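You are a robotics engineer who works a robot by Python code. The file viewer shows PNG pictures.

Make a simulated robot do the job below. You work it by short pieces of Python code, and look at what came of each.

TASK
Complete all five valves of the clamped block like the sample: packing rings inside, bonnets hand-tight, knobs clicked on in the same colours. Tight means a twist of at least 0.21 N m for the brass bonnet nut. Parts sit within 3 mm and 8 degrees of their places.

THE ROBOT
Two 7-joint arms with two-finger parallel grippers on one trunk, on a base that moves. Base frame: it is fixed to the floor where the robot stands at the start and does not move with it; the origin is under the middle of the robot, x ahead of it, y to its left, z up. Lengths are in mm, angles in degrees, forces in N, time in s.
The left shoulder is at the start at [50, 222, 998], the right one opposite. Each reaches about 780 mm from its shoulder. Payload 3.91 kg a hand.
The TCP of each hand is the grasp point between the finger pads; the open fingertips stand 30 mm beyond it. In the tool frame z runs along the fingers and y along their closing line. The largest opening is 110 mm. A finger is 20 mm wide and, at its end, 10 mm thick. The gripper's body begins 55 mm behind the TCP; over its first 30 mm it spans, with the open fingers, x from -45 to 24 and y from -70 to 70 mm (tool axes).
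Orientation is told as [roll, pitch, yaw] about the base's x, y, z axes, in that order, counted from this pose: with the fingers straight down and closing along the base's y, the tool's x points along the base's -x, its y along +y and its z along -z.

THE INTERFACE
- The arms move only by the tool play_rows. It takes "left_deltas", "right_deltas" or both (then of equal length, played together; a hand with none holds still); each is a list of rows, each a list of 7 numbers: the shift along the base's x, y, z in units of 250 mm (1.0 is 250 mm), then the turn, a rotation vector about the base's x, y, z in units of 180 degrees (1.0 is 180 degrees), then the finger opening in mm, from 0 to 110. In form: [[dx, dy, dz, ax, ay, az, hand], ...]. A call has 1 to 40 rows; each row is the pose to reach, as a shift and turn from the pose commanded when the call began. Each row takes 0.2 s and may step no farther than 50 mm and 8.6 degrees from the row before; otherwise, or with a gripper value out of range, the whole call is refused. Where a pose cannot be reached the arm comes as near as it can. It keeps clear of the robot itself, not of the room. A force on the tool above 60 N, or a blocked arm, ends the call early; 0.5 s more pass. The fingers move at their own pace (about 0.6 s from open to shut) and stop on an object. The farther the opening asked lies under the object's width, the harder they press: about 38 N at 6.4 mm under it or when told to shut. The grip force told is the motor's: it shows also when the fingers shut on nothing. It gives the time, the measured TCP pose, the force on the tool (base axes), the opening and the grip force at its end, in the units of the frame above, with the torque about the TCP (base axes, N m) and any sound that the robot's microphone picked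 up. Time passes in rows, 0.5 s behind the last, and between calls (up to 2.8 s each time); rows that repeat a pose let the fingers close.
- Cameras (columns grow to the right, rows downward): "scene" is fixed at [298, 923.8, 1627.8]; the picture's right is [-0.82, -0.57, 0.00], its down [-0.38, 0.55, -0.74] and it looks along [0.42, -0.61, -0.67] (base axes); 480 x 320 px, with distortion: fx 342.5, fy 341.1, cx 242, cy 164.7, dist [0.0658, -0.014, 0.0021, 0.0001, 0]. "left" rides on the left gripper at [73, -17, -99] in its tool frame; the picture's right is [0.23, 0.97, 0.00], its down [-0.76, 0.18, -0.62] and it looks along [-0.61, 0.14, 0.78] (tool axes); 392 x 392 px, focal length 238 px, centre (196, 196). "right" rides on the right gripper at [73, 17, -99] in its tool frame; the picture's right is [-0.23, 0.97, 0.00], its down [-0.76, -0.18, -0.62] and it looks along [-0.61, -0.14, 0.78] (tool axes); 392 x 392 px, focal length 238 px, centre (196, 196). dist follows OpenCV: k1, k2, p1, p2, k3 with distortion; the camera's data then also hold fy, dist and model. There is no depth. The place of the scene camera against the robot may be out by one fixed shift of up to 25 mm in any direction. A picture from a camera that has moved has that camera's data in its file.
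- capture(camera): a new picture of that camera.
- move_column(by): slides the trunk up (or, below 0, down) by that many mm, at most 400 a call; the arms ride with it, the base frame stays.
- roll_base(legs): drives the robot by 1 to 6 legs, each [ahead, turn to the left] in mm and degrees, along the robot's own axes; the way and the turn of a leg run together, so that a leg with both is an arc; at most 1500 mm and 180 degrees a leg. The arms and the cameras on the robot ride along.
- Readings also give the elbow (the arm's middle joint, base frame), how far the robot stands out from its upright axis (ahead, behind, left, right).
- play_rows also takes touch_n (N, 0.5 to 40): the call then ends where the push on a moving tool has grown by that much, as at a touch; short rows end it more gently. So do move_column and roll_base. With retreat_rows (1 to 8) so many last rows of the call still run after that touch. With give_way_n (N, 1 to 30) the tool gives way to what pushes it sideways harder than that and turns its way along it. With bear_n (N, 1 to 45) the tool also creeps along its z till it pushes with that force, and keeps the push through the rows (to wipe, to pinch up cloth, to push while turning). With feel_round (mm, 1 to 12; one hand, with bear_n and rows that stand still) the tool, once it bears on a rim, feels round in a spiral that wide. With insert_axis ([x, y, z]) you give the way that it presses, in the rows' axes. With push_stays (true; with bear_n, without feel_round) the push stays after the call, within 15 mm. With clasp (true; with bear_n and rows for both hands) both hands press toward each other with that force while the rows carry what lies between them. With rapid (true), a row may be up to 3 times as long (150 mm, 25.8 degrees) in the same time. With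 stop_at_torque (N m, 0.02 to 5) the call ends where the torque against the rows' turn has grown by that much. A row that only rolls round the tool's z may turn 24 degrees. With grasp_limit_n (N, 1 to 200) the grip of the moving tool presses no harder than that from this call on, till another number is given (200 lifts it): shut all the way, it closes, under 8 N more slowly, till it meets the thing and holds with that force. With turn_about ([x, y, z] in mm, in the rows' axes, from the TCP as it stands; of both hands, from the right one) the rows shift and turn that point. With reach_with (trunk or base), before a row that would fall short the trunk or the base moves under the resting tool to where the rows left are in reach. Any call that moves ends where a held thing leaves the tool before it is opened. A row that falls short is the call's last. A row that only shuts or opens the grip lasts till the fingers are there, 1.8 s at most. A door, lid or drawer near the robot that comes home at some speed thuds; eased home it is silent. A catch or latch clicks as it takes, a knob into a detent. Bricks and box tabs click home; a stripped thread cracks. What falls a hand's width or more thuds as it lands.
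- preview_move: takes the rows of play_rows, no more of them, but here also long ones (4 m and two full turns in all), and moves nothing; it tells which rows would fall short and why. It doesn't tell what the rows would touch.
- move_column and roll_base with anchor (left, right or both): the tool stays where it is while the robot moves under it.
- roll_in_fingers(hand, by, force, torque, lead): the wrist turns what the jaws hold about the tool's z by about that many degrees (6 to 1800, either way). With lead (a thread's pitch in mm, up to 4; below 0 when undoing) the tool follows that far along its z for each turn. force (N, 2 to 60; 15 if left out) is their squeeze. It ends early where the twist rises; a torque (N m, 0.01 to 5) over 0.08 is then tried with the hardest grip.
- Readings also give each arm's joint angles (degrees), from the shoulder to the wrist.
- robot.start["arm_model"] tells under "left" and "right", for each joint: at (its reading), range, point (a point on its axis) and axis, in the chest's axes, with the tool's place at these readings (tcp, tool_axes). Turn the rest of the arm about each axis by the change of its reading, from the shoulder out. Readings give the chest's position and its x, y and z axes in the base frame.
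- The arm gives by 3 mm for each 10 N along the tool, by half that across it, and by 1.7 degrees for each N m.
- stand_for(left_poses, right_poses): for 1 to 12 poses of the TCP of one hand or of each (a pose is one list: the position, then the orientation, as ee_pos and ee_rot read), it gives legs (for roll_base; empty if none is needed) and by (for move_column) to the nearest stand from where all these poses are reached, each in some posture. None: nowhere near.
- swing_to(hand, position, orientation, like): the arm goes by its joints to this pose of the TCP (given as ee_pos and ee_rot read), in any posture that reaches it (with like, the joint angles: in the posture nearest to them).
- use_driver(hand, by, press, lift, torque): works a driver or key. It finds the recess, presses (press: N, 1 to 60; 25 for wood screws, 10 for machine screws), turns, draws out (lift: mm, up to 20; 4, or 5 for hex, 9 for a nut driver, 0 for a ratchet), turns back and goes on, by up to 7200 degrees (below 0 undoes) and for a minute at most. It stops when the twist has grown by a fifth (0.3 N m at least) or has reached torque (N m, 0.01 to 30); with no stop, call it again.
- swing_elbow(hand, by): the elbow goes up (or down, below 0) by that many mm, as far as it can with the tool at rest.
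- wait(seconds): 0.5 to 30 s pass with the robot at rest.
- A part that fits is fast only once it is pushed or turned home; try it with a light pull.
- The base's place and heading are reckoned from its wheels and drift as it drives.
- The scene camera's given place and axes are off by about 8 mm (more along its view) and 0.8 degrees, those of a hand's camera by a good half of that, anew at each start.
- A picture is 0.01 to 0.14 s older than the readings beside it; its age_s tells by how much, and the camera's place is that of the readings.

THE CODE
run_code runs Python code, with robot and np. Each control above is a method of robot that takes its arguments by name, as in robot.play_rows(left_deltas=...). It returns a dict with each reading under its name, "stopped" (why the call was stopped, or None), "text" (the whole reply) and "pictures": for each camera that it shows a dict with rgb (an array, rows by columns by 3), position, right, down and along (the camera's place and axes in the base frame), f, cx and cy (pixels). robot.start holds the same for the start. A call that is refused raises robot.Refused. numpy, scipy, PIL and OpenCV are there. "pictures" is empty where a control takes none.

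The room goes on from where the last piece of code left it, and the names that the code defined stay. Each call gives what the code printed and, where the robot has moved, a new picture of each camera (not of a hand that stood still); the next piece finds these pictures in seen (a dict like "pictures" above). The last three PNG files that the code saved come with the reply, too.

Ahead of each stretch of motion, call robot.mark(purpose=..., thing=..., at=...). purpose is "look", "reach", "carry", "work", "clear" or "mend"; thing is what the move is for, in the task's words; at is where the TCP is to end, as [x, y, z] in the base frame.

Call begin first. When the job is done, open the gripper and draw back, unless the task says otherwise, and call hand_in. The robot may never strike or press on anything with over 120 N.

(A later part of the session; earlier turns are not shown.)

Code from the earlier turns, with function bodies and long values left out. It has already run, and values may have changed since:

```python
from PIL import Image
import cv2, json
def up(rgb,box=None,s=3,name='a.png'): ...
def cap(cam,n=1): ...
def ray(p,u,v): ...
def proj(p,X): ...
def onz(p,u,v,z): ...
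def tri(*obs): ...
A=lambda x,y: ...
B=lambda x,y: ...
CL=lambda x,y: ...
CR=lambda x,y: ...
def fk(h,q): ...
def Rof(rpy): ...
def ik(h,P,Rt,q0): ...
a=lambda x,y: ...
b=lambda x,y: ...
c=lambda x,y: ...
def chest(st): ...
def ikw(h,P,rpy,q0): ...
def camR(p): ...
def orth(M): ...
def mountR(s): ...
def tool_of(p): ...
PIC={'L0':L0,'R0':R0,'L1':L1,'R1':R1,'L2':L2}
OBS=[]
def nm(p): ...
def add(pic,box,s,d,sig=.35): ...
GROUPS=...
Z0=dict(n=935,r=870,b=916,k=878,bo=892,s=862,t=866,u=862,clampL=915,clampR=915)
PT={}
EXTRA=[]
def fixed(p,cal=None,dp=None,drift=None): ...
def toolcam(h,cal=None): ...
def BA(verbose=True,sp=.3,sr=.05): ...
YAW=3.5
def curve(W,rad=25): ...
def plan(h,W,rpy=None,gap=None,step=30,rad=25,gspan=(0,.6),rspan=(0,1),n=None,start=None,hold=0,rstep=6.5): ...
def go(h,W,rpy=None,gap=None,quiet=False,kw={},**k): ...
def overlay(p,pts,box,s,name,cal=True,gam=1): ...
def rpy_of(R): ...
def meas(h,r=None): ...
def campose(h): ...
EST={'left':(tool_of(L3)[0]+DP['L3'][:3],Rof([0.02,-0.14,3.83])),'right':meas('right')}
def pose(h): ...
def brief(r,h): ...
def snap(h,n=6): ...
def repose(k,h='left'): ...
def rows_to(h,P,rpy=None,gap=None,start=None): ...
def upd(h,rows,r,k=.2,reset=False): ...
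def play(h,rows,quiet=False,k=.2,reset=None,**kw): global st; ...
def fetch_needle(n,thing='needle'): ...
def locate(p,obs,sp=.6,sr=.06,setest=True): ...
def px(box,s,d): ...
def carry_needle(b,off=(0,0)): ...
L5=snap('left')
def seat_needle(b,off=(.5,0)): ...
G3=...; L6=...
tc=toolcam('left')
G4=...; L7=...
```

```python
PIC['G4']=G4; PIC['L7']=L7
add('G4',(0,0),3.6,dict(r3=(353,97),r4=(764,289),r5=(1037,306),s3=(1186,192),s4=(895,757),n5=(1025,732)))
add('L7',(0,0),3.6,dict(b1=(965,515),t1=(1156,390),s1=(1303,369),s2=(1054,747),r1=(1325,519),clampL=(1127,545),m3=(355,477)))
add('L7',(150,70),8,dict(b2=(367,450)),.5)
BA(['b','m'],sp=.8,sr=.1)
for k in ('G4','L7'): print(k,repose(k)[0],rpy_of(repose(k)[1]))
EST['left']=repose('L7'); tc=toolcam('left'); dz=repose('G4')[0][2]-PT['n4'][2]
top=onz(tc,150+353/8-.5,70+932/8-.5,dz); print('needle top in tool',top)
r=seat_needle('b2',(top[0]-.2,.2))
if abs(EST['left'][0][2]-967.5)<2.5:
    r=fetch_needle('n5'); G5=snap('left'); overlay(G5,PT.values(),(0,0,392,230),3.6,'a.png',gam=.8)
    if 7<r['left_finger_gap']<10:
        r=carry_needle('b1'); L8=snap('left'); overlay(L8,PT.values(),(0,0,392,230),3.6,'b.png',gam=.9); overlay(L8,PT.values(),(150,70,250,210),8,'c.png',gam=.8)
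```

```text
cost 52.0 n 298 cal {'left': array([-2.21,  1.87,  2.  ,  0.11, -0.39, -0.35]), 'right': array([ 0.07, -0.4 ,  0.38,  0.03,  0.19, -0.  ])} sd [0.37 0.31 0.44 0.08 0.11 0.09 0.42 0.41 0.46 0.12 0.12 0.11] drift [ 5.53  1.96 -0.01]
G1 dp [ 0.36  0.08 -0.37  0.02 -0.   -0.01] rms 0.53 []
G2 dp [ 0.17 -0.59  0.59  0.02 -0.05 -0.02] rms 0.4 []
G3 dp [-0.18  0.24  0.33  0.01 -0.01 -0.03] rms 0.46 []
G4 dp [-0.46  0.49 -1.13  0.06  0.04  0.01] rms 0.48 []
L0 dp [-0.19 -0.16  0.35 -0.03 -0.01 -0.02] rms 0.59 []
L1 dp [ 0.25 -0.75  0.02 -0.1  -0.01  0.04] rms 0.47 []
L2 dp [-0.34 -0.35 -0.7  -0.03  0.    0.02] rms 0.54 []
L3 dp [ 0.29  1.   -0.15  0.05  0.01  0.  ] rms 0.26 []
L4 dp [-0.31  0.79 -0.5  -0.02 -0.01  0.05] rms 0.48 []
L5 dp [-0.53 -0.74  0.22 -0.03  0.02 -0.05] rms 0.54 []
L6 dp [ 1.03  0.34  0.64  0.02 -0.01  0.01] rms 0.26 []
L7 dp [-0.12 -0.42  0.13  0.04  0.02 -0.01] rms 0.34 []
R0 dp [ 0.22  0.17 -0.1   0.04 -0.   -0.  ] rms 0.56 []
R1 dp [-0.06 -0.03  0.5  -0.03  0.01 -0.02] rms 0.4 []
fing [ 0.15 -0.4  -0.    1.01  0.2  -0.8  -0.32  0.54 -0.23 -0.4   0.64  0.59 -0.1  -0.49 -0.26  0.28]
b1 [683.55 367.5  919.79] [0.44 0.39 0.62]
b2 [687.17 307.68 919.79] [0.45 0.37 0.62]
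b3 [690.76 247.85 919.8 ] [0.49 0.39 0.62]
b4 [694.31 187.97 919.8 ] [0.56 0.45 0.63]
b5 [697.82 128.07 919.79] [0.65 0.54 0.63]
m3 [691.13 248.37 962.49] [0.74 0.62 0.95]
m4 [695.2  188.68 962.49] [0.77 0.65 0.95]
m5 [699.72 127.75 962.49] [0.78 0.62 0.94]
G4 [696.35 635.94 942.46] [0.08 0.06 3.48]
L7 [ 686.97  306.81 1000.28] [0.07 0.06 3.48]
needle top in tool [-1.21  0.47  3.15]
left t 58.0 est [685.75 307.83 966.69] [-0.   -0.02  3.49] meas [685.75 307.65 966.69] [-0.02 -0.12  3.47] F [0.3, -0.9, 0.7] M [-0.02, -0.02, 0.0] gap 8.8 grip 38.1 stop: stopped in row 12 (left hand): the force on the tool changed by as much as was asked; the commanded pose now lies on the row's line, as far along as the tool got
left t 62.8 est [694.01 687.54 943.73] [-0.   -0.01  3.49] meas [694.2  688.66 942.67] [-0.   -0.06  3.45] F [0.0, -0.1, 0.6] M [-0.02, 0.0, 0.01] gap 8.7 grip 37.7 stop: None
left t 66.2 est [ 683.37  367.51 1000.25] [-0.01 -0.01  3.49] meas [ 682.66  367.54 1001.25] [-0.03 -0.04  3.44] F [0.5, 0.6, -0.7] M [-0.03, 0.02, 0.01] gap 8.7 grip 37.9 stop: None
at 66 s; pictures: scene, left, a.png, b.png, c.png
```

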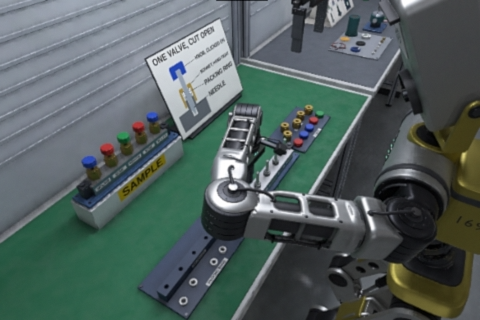

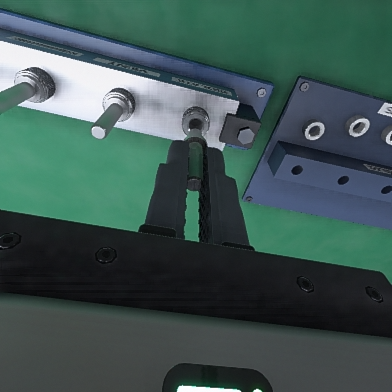

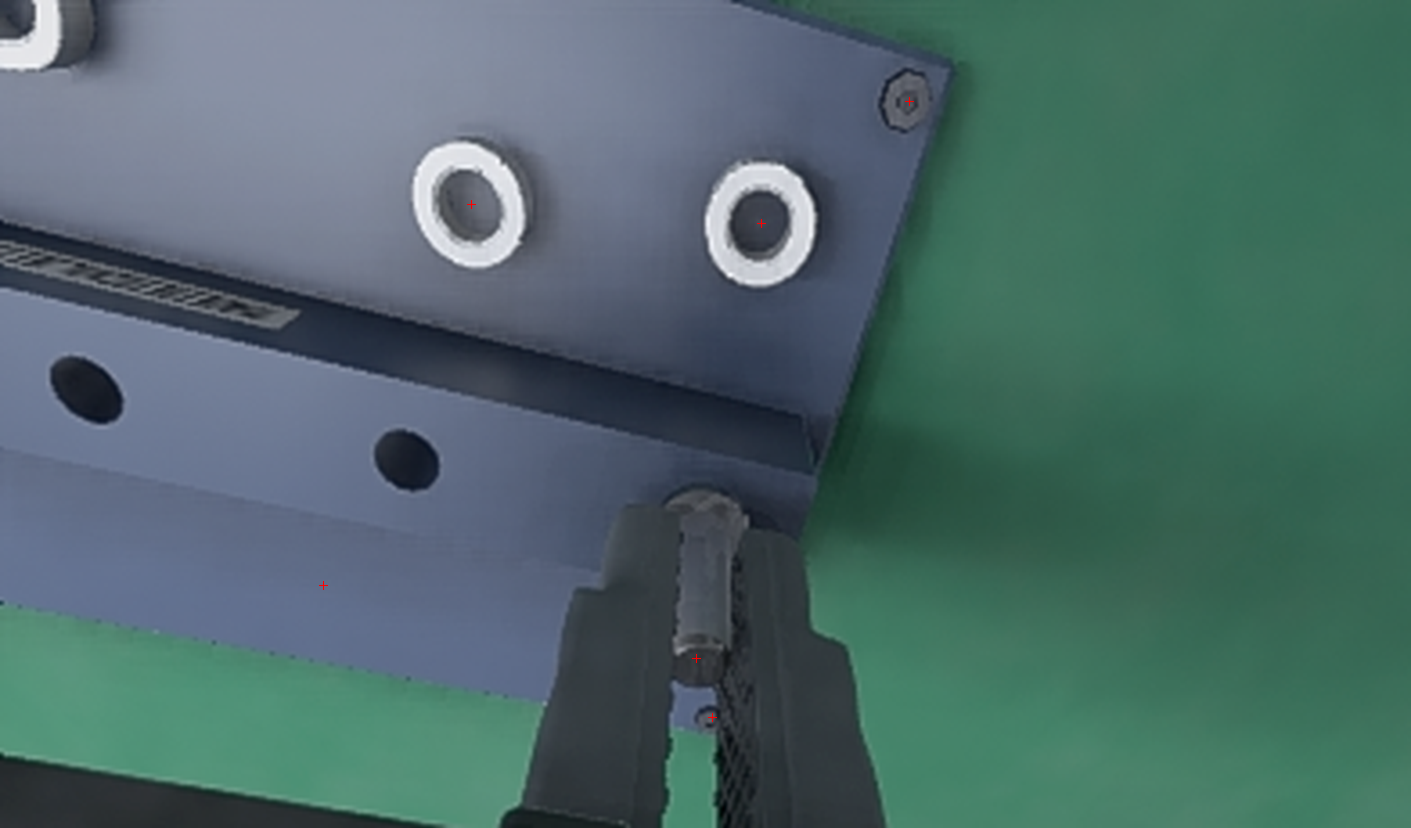

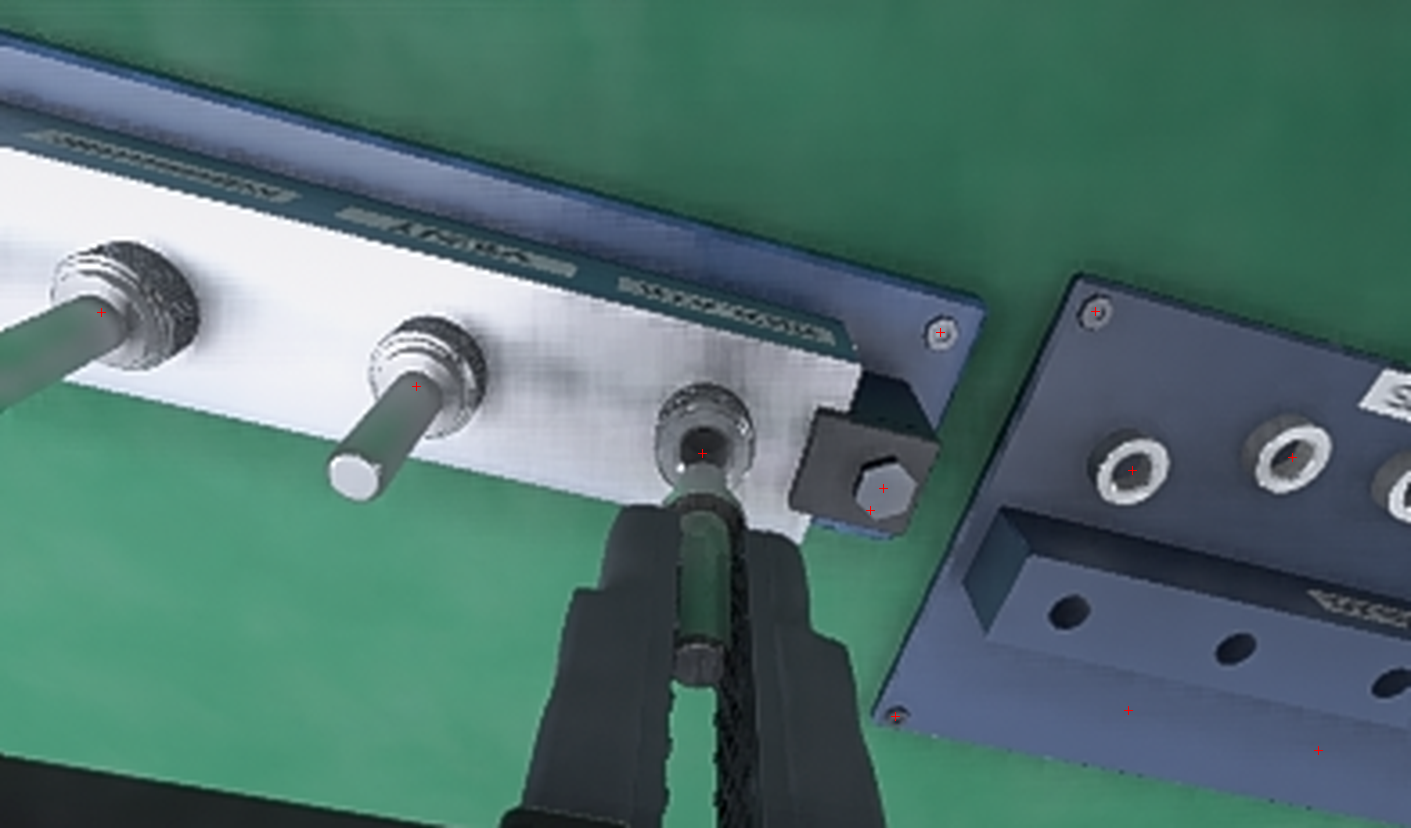

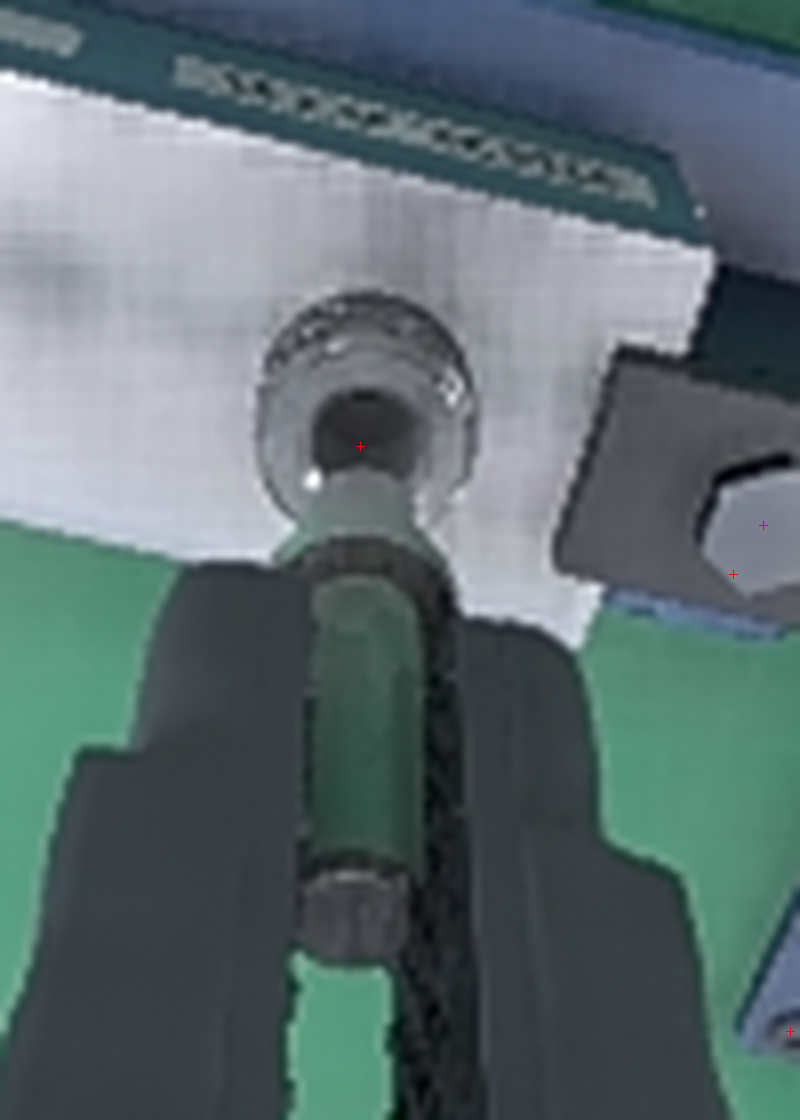

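```python
PIC['G5']=G5; PIC['L8']=L8
add('G5',(0,0),3.6,dict(r4=(470,205),r5=(760,224),s3=(906,102)))
add('L8',(0,0),3.6,dict(t1=(941,333),s1=(1096,312),s2=(897,716),r1=(1133,471),r2=(1292,458),clampL=(886,490),m2=(354,478)))
add('L8',(150,70),8,dict(b1=(366,446)),.5)
BA(['b','m','r'],sp=.8,sr=.1)
EST['left']=repose('L8'); tc=toolcam('left'); dz=repose('G5')[0][2]-PT['n5'][2]
top=onz(tc,150+355/8-.5,70+917/8-.5,dz); print('needle top in tool',top,EST['left'][0])
r=seat_needle('b1',(top[0],-.1))
if abs(EST['left'][0][2]-967.5)<2.5:
    T=EST['left'][0]; Rg=PT['r1']
    robot.mark(purpose='clear',thing='needle',at=[T[0],T[1],1010])
    play('left',[[0,0,0,0,0,0,24.]],quiet=True,k=0)
    robot.mark(purpose='reach',thing='packing ring',at=[Rg[0],Rg[1],898])
    r=go('left',[[T[0],T[1],1015],[Rg[0],Rg[1],1000],[Rg[0],Rg[1],918]],[0,0,YAW],32,step=36,rad=[18,45],gspan=(.2,.7))
    H1=snap('left'); overlay(H1,PT.values(),(0,0,392,230),3.6,'a.png',gam=.9); overlay(H1,PT.values(),(140,70,260,210),8,'b.png',gam=.8)
```

```text
cost 53.4 n 318 cal {'left': array([-2.19,  1.85,  2.01,  0.1 , -0.4 , -0.34]), 'right': array([ 0.07, -0.4 ,  0.4 ,  0.03,  0.19, -0.  ])} sd [0.36 0.3  0.44 0.08 0.11 0.08 0.42 0.41 0.46 0.12 0.12 0.11] drift [ 5.59  1.99 -0.01]
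G1 dp [ 0.43  0.1  -0.4   0.02  0.   -0.01] rms 0.52 []
G2 dp [ 0.23 -0.57  0.56  0.02 -0.05 -0.02] rms 0.41 []
G3 dp [-0.13  0.26  0.31  0.01 -0.02 -0.04] rms 0.46 []
G4 dp [-0.39  0.51 -1.18  0.06  0.03  0.01] rms 0.5 []
G5 dp [-0.19  0.19  0.08  0.01  0.01 -0.  ] rms 0.2 []
L0 dp [-0.18 -0.17  0.28 -0.04 -0.01 -0.02] rms 0.6 []
L1 dp [ 0.25 -0.79 -0.03 -0.1  -0.01  0.04] rms 0.47 []
L2 dp [-0.31 -0.33 -0.77 -0.03 -0.    0.02] rms 0.53 []
L3 dp [ 0.34  1.03 -0.19  0.05  0.    0.  ] rms 0.26 []
L4 dp [-0.31  0.84 -0.5  -0.02 -0.01  0.05] rms 0.48 []
L5 dp [-0.54 -0.71  0.25 -0.03  0.02 -0.04] rms 0.53 []
L6 dp [ 1.04  0.4   0.63  0.02 -0.01  0.01] rms 0.29 []
L7 dp [-0.1  -0.33  0.12  0.03  0.02 -0.01] rms 0.37 []
L8 dp [-0.14 -0.55  0.26  0.01  0.01 -0.  ] rms 0.26 []
R0 dp [ 0.22  0.19 -0.11  0.04  0.   -0.  ] rms 0.56 []
R1 dp [-0.06  0.02  0.47 -0.03  0.01 -0.02] rms 0.39 []
fing [ 0.15 -0.39  0.01  1.02  0.2  -0.81 -0.32  0.52 -0.24 -0.39  0.63  0.6  -0.1  -0.49 -0.26  0.28]
b1 [683.56 367.58 919.8 ] [0.43 0.36 0.61]
b2 [687.18 307.74 919.8 ] [0.44 0.35 0.61]
b3 [690.78 247.91 919.81] [0.48 0.38 0.61]
b4 [694.33 188.03 919.81] [0.55 0.44 0.61]
b5 [697.84 128.12 919.8 ] [0.64 0.53 0.62]
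m2 [687.82 308.25 962.5 ] [0.72 0.58 0.94]
m3 [691.14 248.46 962.5 ] [0.73 0.61 0.94]
m4 [695.19 188.75 962.5 ] [0.76 0.65 0.94]
m5 [699.72 127.77 962.5 ] [0.77 0.61 0.93]
r1 [671.76 485.82 874.79] [0.43 0.36 0.64]
r2 [656.03 524.72 874.77] [0.43 0.36 0.64]
r3 [652.28 565.8  874.75] [0.45 0.38 0.64]
r4 [659.54 636.6  874.79] [0.49 0.44 0.64]
r5 [647.88 684.25 874.77] [0.52 0.51 0.64]
needle top in tool [-0.97  0.52  4.51] [ 683.23  366.96 1000.51]
left t 68.8 est [682.58 367.78 967.58] [-0.08 -0.03  3.46] meas [682.54 369.   967.58] [-0.39 -0.15  3.32] F [0.0, -1.3, -0.3] M [-0.02, 0.0, 0.0] gap 8.7 grip 37.3 stop: stopped in row 10 (left hand): the force on the tool changed by as much as was asked; the commanded pose now lies on the row's line, as far along as the tool got
left t 71.6 est [671.92 485.85 917.85] [-0.02  0.    3.49] meas [672.57 485.96 917.23] [-0.09  0.01  3.43] F [0.3, 1.1, 0.4] M [0.0, 0.02, -0.02] gap 31.9 grip 0.1 stop: None
at 72 s; pictures: scene, left, a.png, b.png
```

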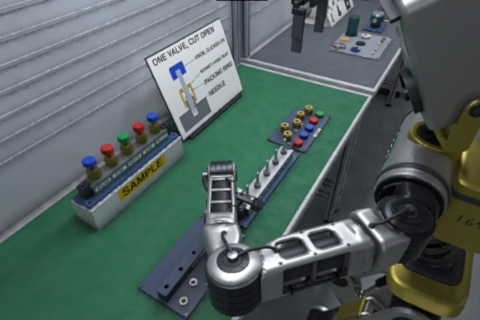

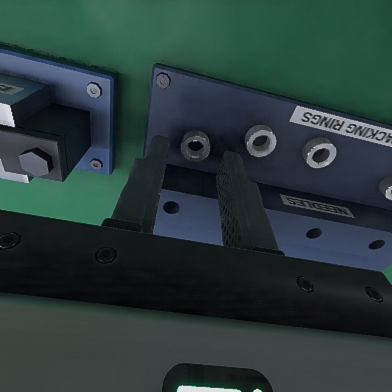

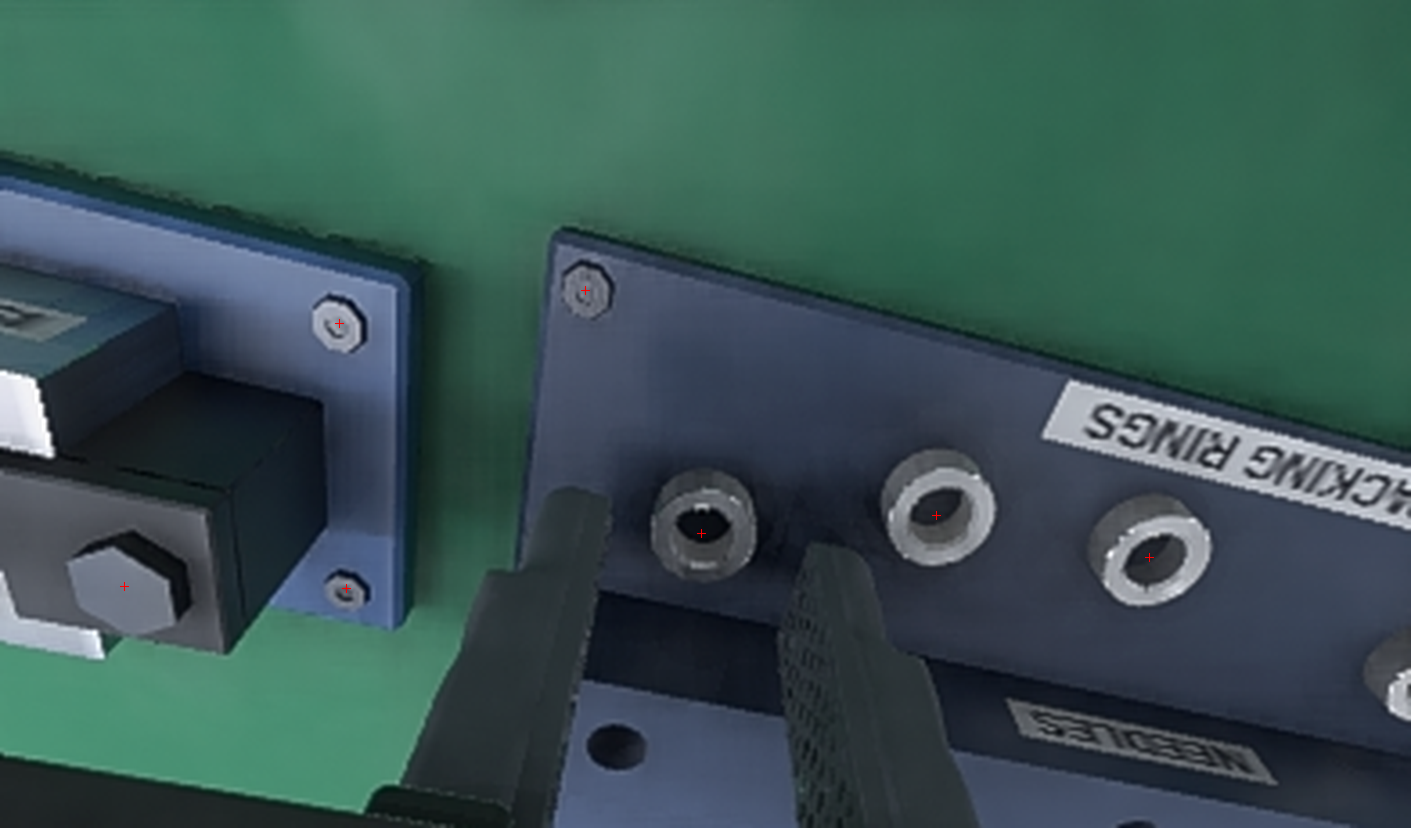

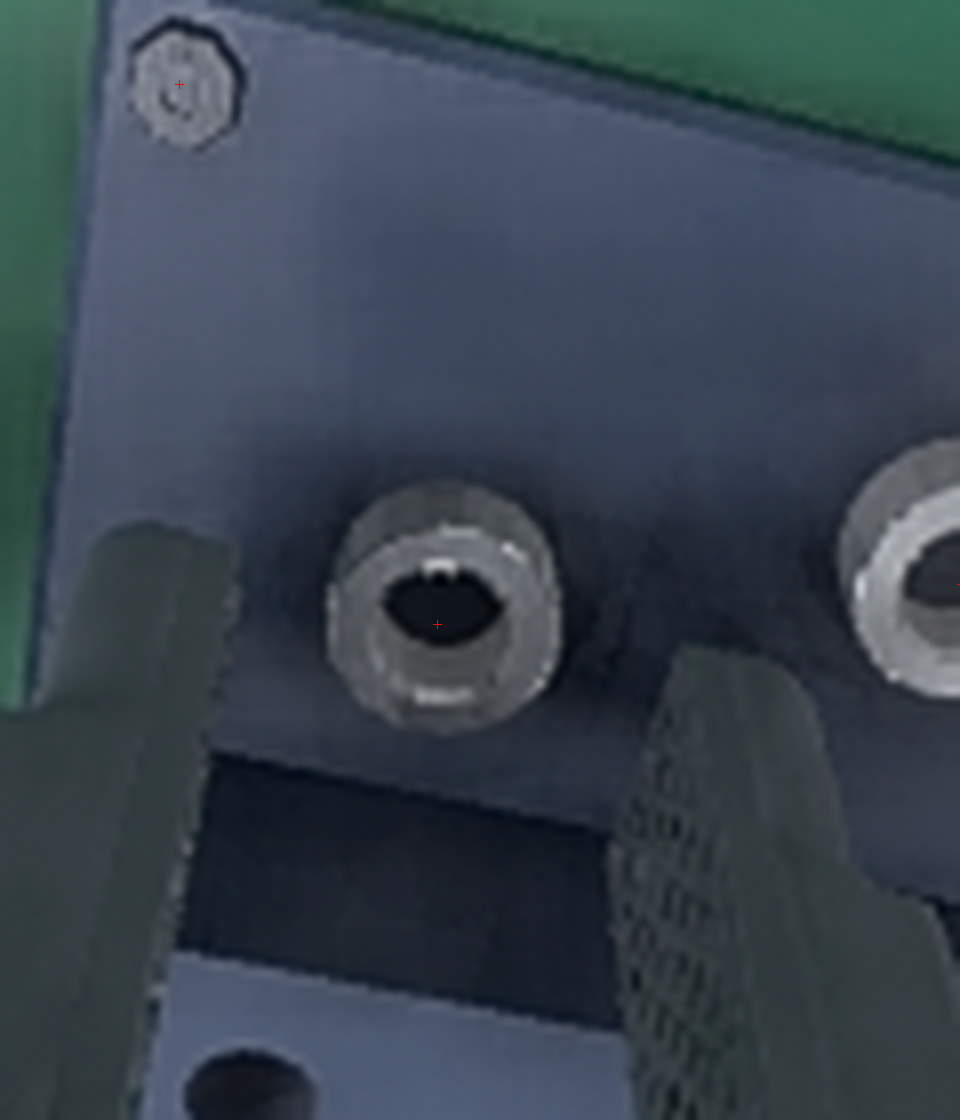

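```python
PIC['H1']=H1
add('H1',(0,0),3.6,dict(t1=(338,325),t2=(345,592),s1=(586,291),clampL=(123,591),r2=(940,517),r3=(1155,560)))
add('H1',(140,70),8,dict(r1=(444,631)))
BA(False,sp=.8,sr=.1); EST['left']=repose('H1'); print(EST['left'][0],PT['r1'],PT['s1'])
def circ(c,r,n=48): t=np.linspace(0,2*np.pi,n); return np.array(c)+np.c_[r*np.cos(t),r*np.sin(t),0*t]
def draw(p,curves,box,s,name,q=None,gam=.8,col=(255,0,0)):
    q=q or fixed(p)
    im=np.array(up((255*(p['rgb']/255.)**gam).astype(np.uint8),box,s,name))
    for C in curves:
        uv=((proj(q,C)+.5-box[:2])*s*16).round().astype(np.int32)
        cv2.polylines(im,[uv],False,col,1,cv2.LINE_AA,4)
    Image.fromarray(im).save(name)
q=fixed(H1,dp=DP['H1']); cs=[]
for n in ('r1','r2','r3'): cs+=[circ(PT[n],9.5),circ(PT[n],5.5),circ(PT[n]-[0,0,8],9.5)]
draw(H1,cs,(170,115,345,180),8,'a.png',q)
```

```text
[672.1  485.46 916.72] [671.71 485.87 874.93] [640.24 457.05 866.92]
at 72 s; pictures: a.png
```

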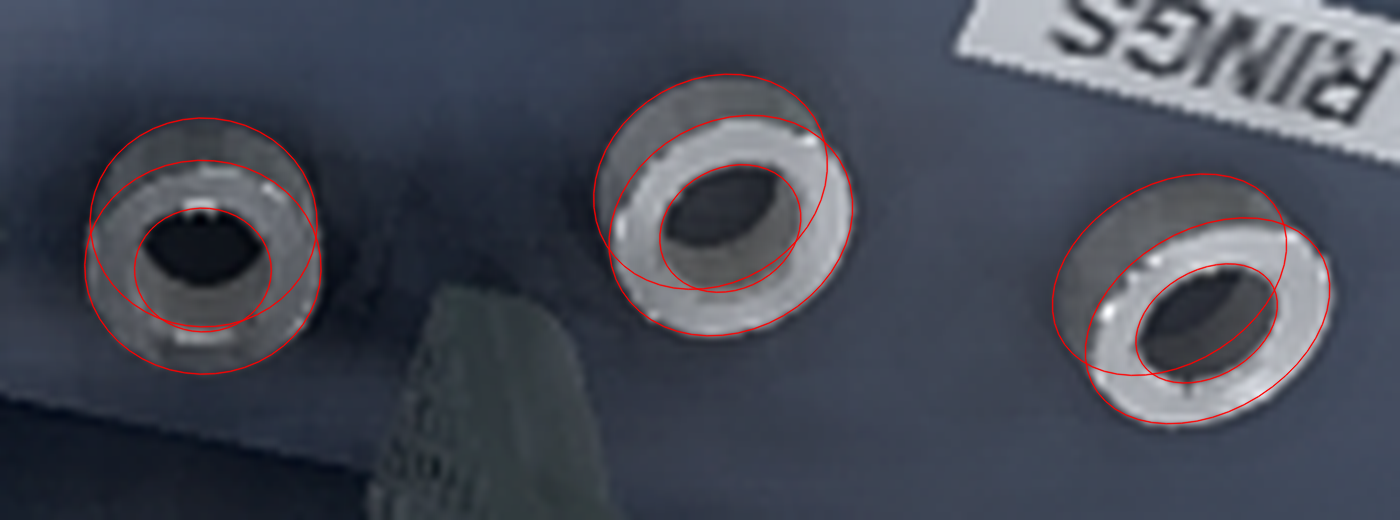

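```python
Rg=PT['r1']
rows=plan('left',[[Rg[0],Rg[1],898.3]],[0,0,YAW],28,step=9)
rows+=[rows[-1][:6]+[0.]]
r=play('left',rows)
K1=snap('left')
def carry_ring(M):
    T=EST['left'][0]
    robot.mark(purpose='carry',thing='packing ring',at=[M[0],M[1],955])
    W=[[T[0],T[1],1022],[M[0],M[1],1022],[M[0],M[1],1014]]
    return go('left',W,[0,0,YAW],step=36,rad=[45,8])
if 17<r['left_finger_gap']<20.5:
    r=carry_ring(PT['b5']+[1,0,0]); M1=snap('left')
    overlay(K1,PT.values(),(140,110,260,230),7,'a.png',gam=.7); overlay(M1,PT.values(),(0,0,392,230),3.6,'b.png',gam=.9); overlay(M1,[],(150,90,250,210),9,'c.png',gam=.7)
```

```text
left t 73.0 est [671.48 486.14 898.59] [-0.02  0.02  3.49] meas [670.59 487.25 899.74] [-0.12  0.08  3.43] F [0.8, 0.1, -0.2] M [0.0, 0.01, 0.0] gap 17.4 grip 38.4 stop: None
   ! off by [2.47 1.54 1.36]
left t 76.9 est [ 699.28  128.51 1014.27] [-0.02  0.01  3.48] meas [ 701.25  129.75 1015.36] [-0.09  0.07  3.42] F [0.5, 0.6, -0.1] M [-0.02, -0.03, -0.02] gap 17.4 grip 38.2 stop: None
at 77 s; pictures: scene, left, a.png, b.png, c.png
```

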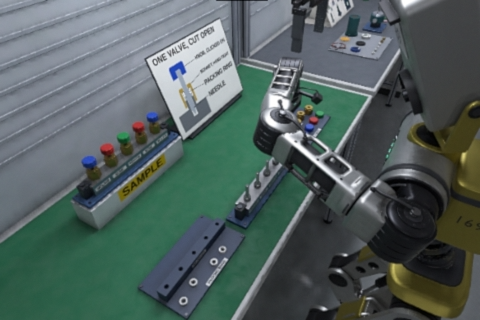

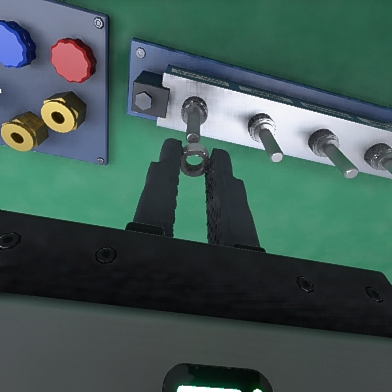

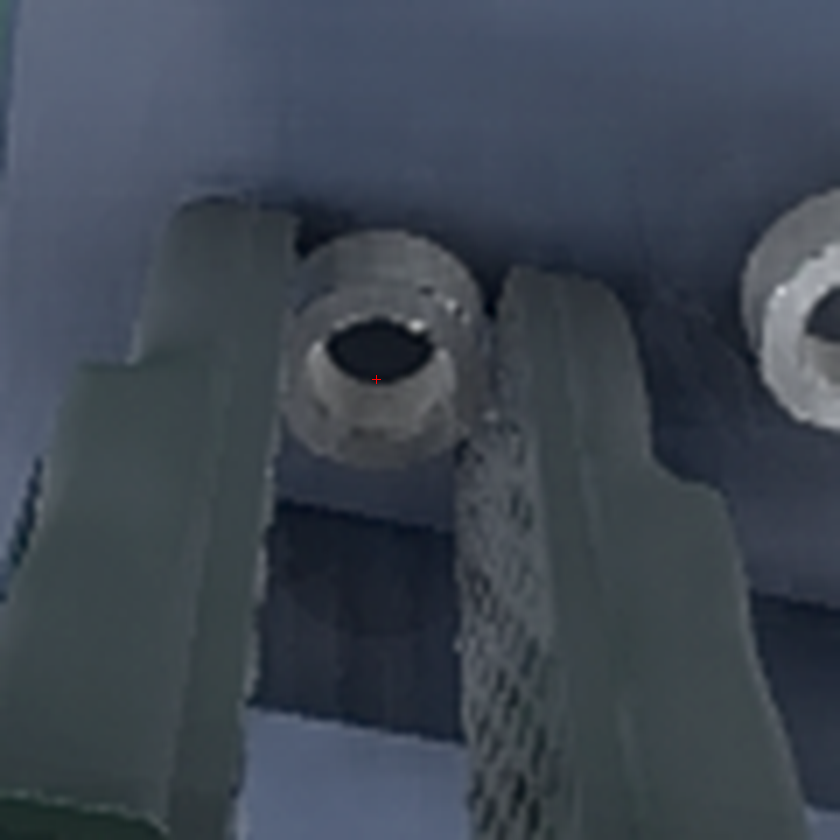

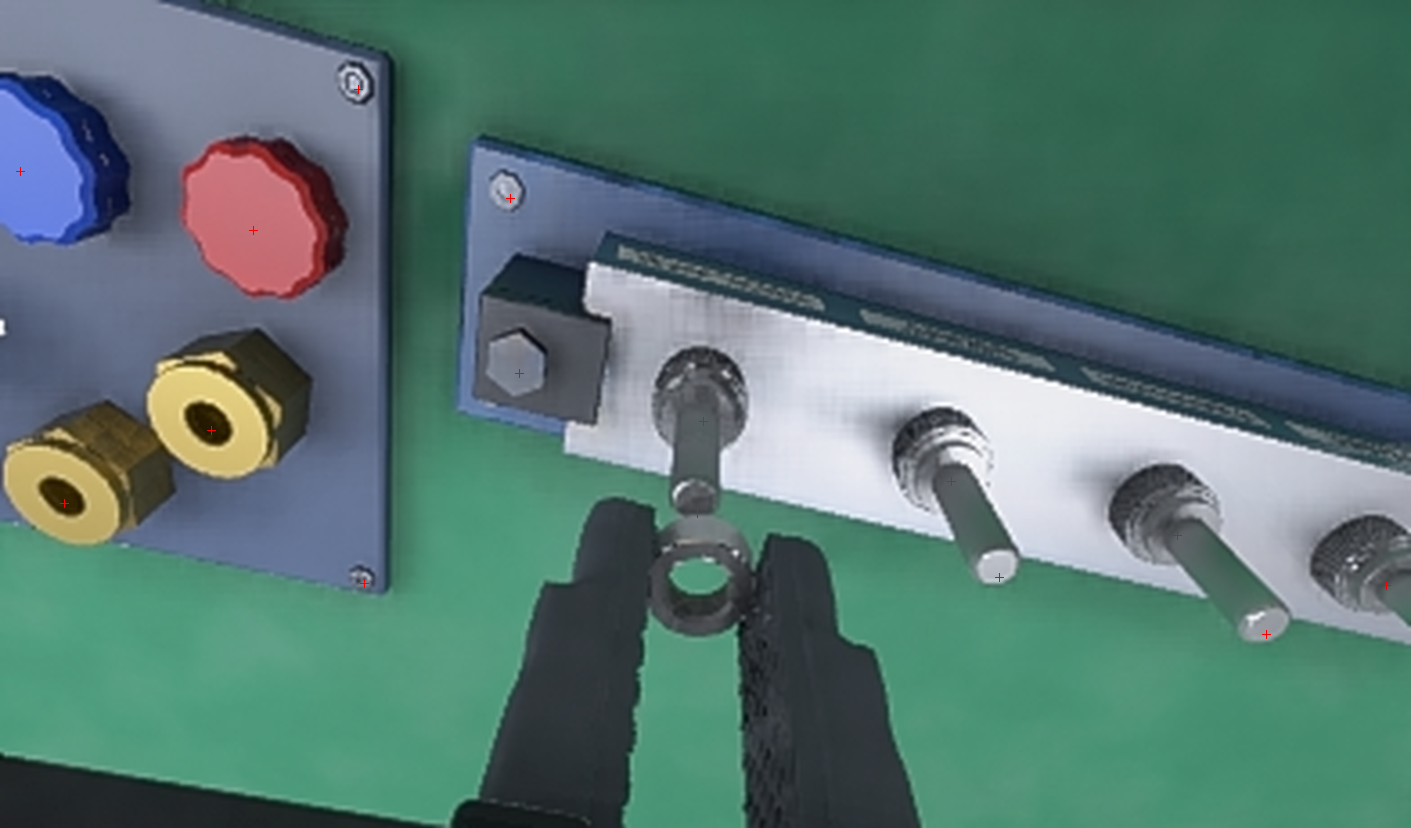

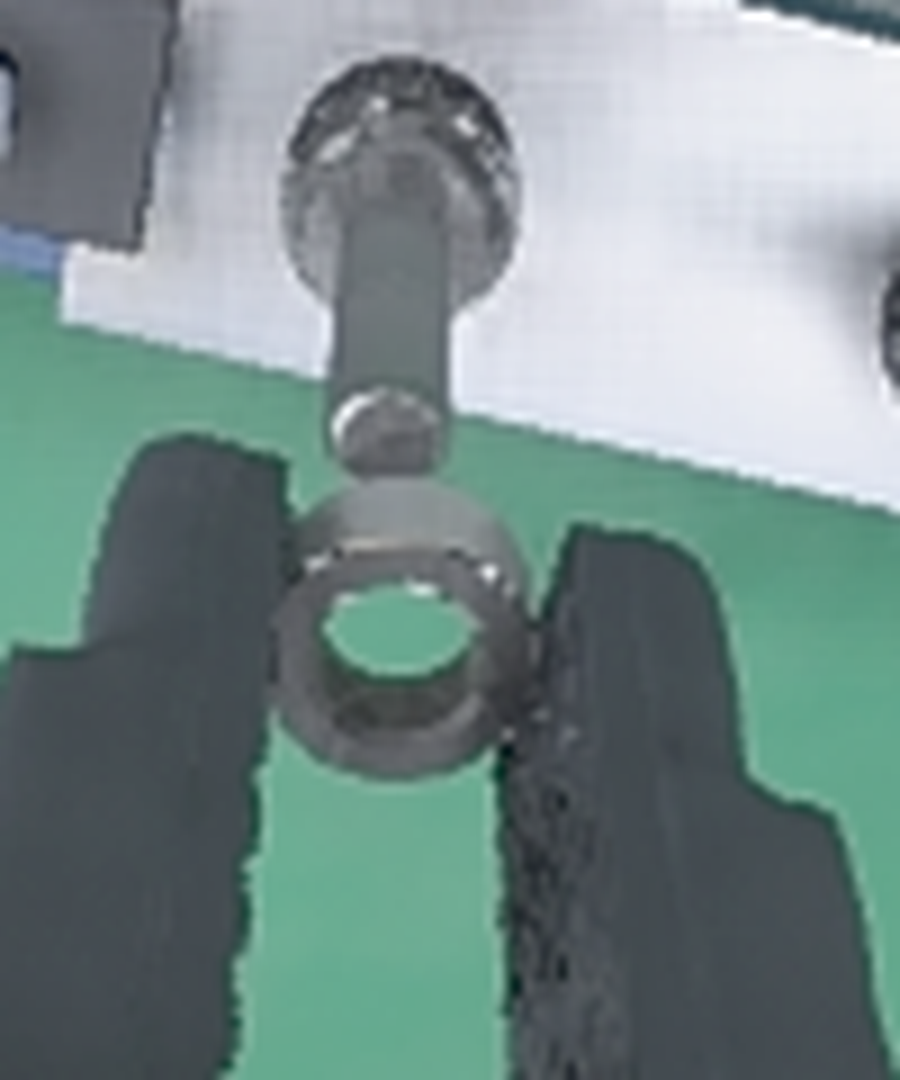

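```python
PIC['M1']=M1
add('M1',(0,0),3.6,dict(u1=(354,82),u3=(361,578),t3=(506,190),clampR=(514,364),k1=(250,222),bo1=(208,423),bo2=(61,497),m4=(996,566),m3=(1264,624)))
add('M1',(150,90),9,dict(m5=(389,437)))
BA(['b','m'],sp=1.,sr=.1); EST['left']=repose('M1'); T,Rt=EST['left']; print(T,rpy_of(Rt))
tc=toolcam('left'); RC=onz(tc,150+400/9-.5,90+660/9-.5,23.6); print('ring top centre in tool',RC)
print('needle top from this picture',onz(fixed(M1,dp=DP['M1']),150+389/9-.5,90+437/9-.5,PT['m4'][2]))
draw(M1,[circ(RC,9.5),circ(RC,5.25),circ(RC+[0,0,8.5],9.5),circ(RC+[0,0,8.5],5.25),circ(Rt.T@(PT['m5']-T),3.6)],(165,120,225,190),14,'a.png',tc,gam=.6)
```

```text
cost 57.6 n 352 cal {'left': array([-2.22,  1.84,  1.96,  0.07, -0.38, -0.31]), 'right': array([-0.  , -0.39,  0.39,  0.02,  0.22,  0.02])} sd [0.37 0.31 0.45 0.08 0.11 0.09 0.44 0.42 0.47 0.12 0.13 0.11] drift [ 5.44  2.11 -0.01]
G1 dp [ 0.34  0.11 -0.41  0.01  0.    0.  ] rms 0.56 []
G2 dp [ 0.16 -0.56  0.6   0.01 -0.05 -0.01] rms 0.4 []
G3 dp [-0.16  0.3   0.33 -0.   -0.02 -0.03] rms 0.45 []
G4 dp [-0.39  0.57 -1.2   0.06  0.03  0.01] rms 0.5 []
G5 dp [-0.17  0.27  0.13  0.01  0.   -0.  ] rms 0.19 []
H1 dp [ 0.12 -0.38 -1.29  0.01  0.01 -0.03] rms 0.29 []
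L0 dp [-0.24 -0.22  0.44 -0.04 -0.01 -0.01] rms 0.6 []
L1 dp [ 0.4  -1.    0.12 -0.09 -0.01  0.04] rms 0.45 []
L2 dp [-0.37 -0.39 -0.78 -0.03 -0.    0.03] rms 0.53 []
L3 dp [ 0.27  1.03 -0.19  0.04  0.01  0.01] rms 0.26 []
L4 dp [-0.55  0.75 -0.64 -0.03 -0.01  0.07] rms 0.48 []
L5 dp [-0.9  -0.83  0.07 -0.03 -0.03 -0.03] rms 0.64 []
L6 dp [ 0.84  0.29  0.65  0.01 -0.    0.01] rms 0.29 []
L7 dp [-0.27 -0.42  0.09  0.03  0.02 -0.01] rms 0.35 []
L8 dp [-0.3  -0.63  0.28  0.01  0.01  0.  ] rms 0.27 []
M1 dp [ 1.13  0.99  1.12  0.03  0.05 -0.05] rms 0.39 []
R0 dp [ 0.29  0.24 -0.15  0.04  0.   -0.  ] rms 0.56 []
R1 dp [-0.1  -0.06  0.59 -0.03  0.01 -0.02] rms 0.38 []
fing [ 0.14 -0.34  0.01  1.07  0.18 -0.91 -0.31  0.44 -0.24 -0.34  0.64  0.65 -0.1  -0.53 -0.23  0.25]
b1 [683.43 367.56 919.76] [0.44 0.39 0.62]
b2 [687.   307.7  919.76] [0.46 0.37 0.62]
b3 [690.55 247.84 919.77] [0.51 0.4  0.62]
b4 [694.06 187.94 919.77] [0.57 0.46 0.63]
b5 [697.52 128.01 919.76] [0.66 0.55 0.63]
m2 [687.47 308.26 962.82] [0.65 0.59 0.75]
m3 [690.75 248.48 962.82] [0.58 0.53 0.74]
m4 [694.79 188.71 962.81] [0.61 0.51 0.75]
m5 [698.78 127.9  962.82] [0.68 0.56 0.74]
[ 700.4  129.5 1015.4] [0.02 0.06 3.43]
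ring top centre in tool [ 0.4   0.04 23.6 ]
needle top from this picture [698.44 127.94 962.81]
at 77 s; pictures: a.png
```

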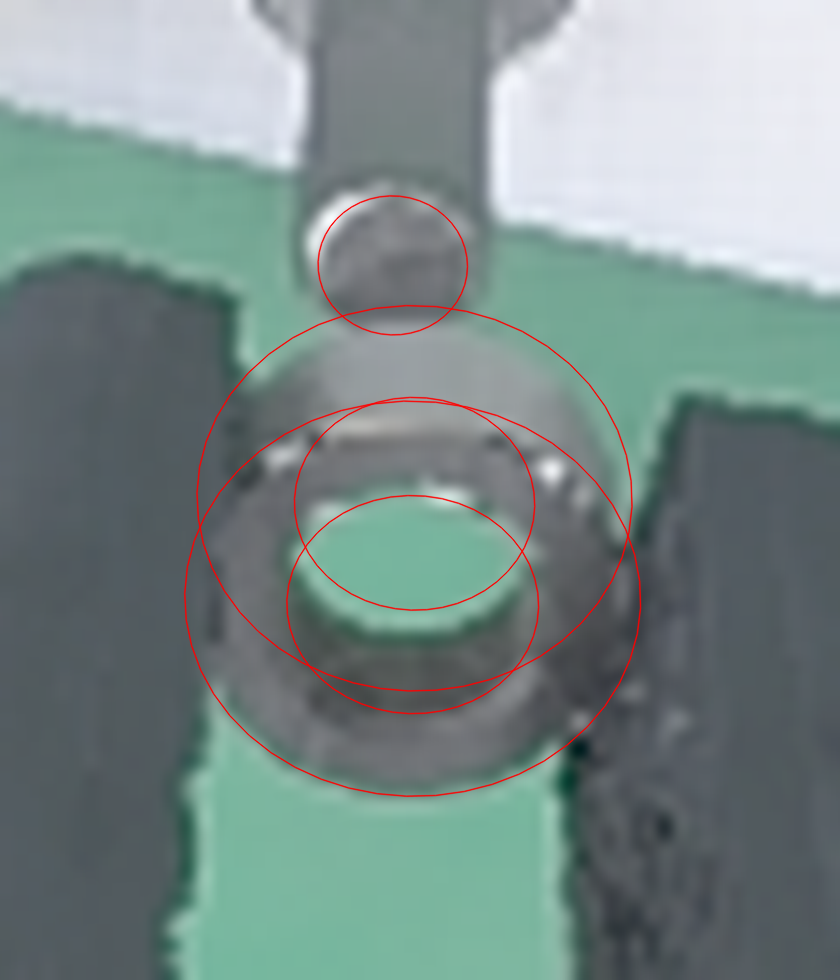

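```python
def seat_ring(top,base):
    zs=[1009,1004,999,995,991,986,981,976,971,966,962,959,956.5,954.5,953,951.5,950]
    P=[]
    for z in zs:
        f=np.clip((990-z)/35,0,1)*.6; P.append([top[0]+(base[0]-top[0])*f,top[1]+(base[1]-top[1])*f,z])
    return play('left',rows_to('left',P,[0,0,YAW]),touch_n=4)
r=seat_ring([698.6,127.9],PT['b5'])
p=snap('left'); overlay(p,PT.values(),(120,100,280,240),7,'a.png',gam=.7)
```

```text
left t 80.7 est [697.88 127.94 957.06] [-0.02  0.01  3.49] meas [697.56 127.85 957.06] [-0.12  0.06  3.46] F [0.4, 0.6, 0.4] M [0.0, 0.02, 0.01] gap 17.4 grip 37.6 stop: stopped in row 16 (left hand): the force on the tool changed by as much as was asked; the commanded pose now lies on the row's line, as far along as the tool got
at 81 s; pictures: scene, left, a.png
```

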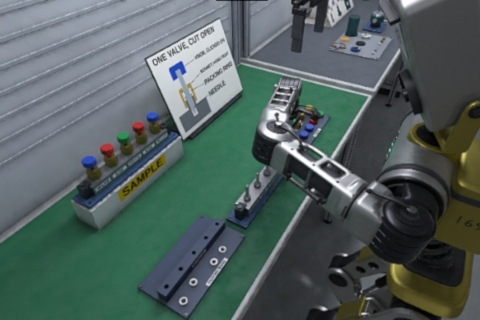

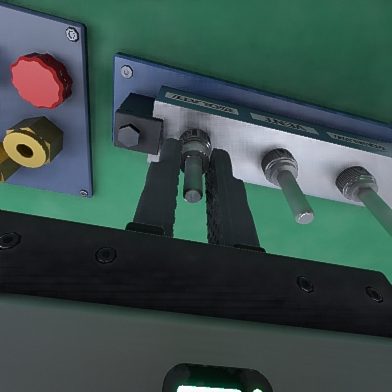

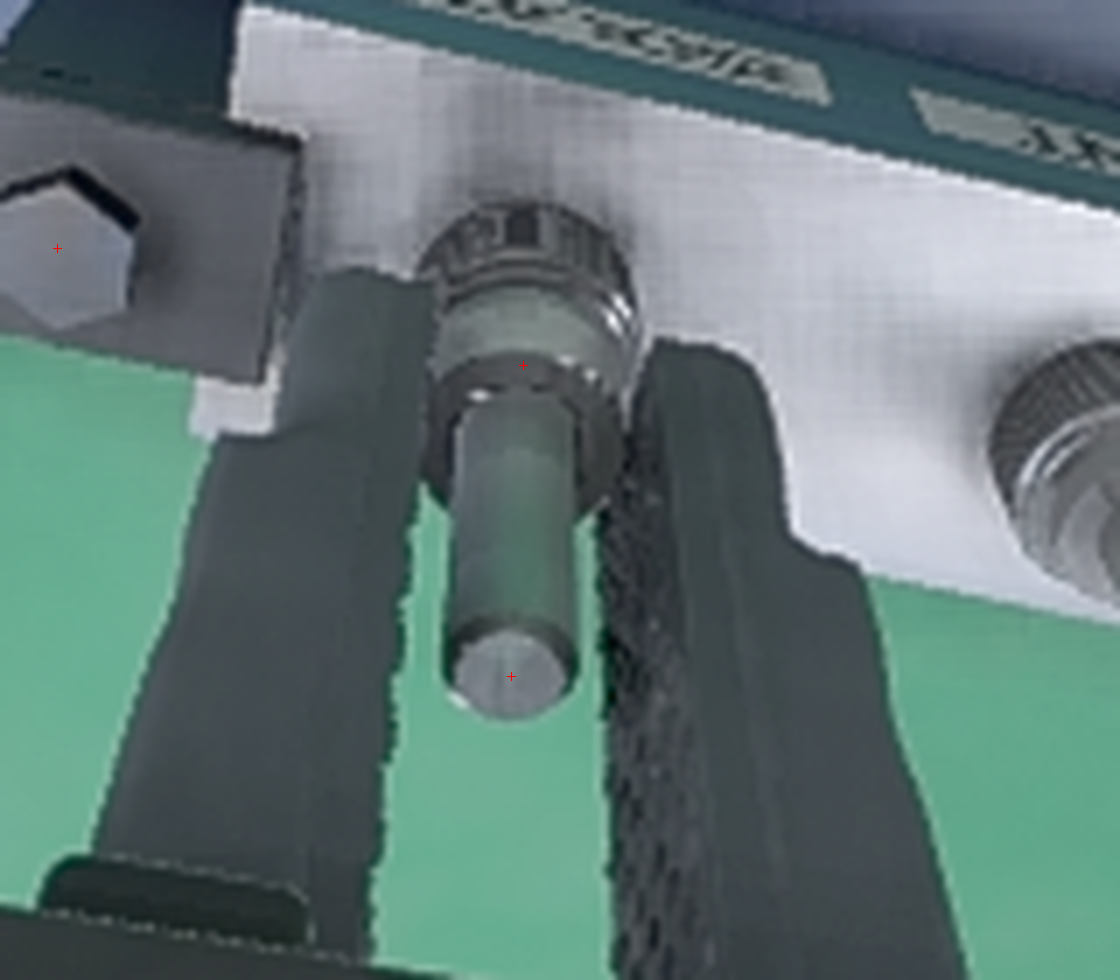

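```python
def fetch_ring(n):
    T=EST['left'][0]; Rg=PT[n]
    robot.mark(purpose='clear',thing='packing ring',at=[T[0],T[1],1010])
    play('left',[[0,0,0,0,0,0,30.]],quiet=True,k=0)
    robot.mark(purpose='reach',thing='packing ring',at=[Rg[0],Rg[1],898.5])
    rows=plan('left',[[T[0],T[1],1018],[Rg[0],Rg[1],1012],[Rg[0],Rg[1],905]],[0,0,YAW],30,step=38,rad=[18,45])
    rows+=rows_to('left',[[Rg[0],Rg[1],901],[Rg[0],Rg[1],898.6]],[0,0,YAW],30)
    rows+=[rows[-1][:6]+[0.]]
    return play('left',rows)
def ring_cycle(rn,m):
    global K,M
    r=fetch_ring(rn); K=snap('left')
    overlay(K,PT.values(),(0,0,392,230),3.6,'a.png',gam=.8)
    if 16<r['left_finger_gap']<19:
        r=carry_ring(PT[m]); M=snap('left')
        overlay(M,PT.values(),(0,0,392,230),3.6,'b.png',gam=.9); overlay(M,[],(150,90,250,210),9,'c.png',gam=.7)
ring_cycle('r2','m4')
```

```text
left t 86.5 est [655.86 524.76 898.53] [-0.03  0.02  3.48] meas [655.5  524.73 898.25] [-0.13  0.11  3.39] F [-0.5, 0.5, -0.3] M [0.03, 0.02, -0.01] gap 17.0 grip 37.9 stop: None
left t 90.3 est [ 694.82  188.53 1014.2 ] [-0.02  0.02  3.48] meas [ 694.94  187.81 1015.  ] [-0.11  0.12  3.39] F [-0.3, 0.8, -0.4] M [0.02, -0.05, 0.0] gap 17.0 grip 37.7 stop: None
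at 90 s; pictures: scene, left, a.png, b.png, c.png
```

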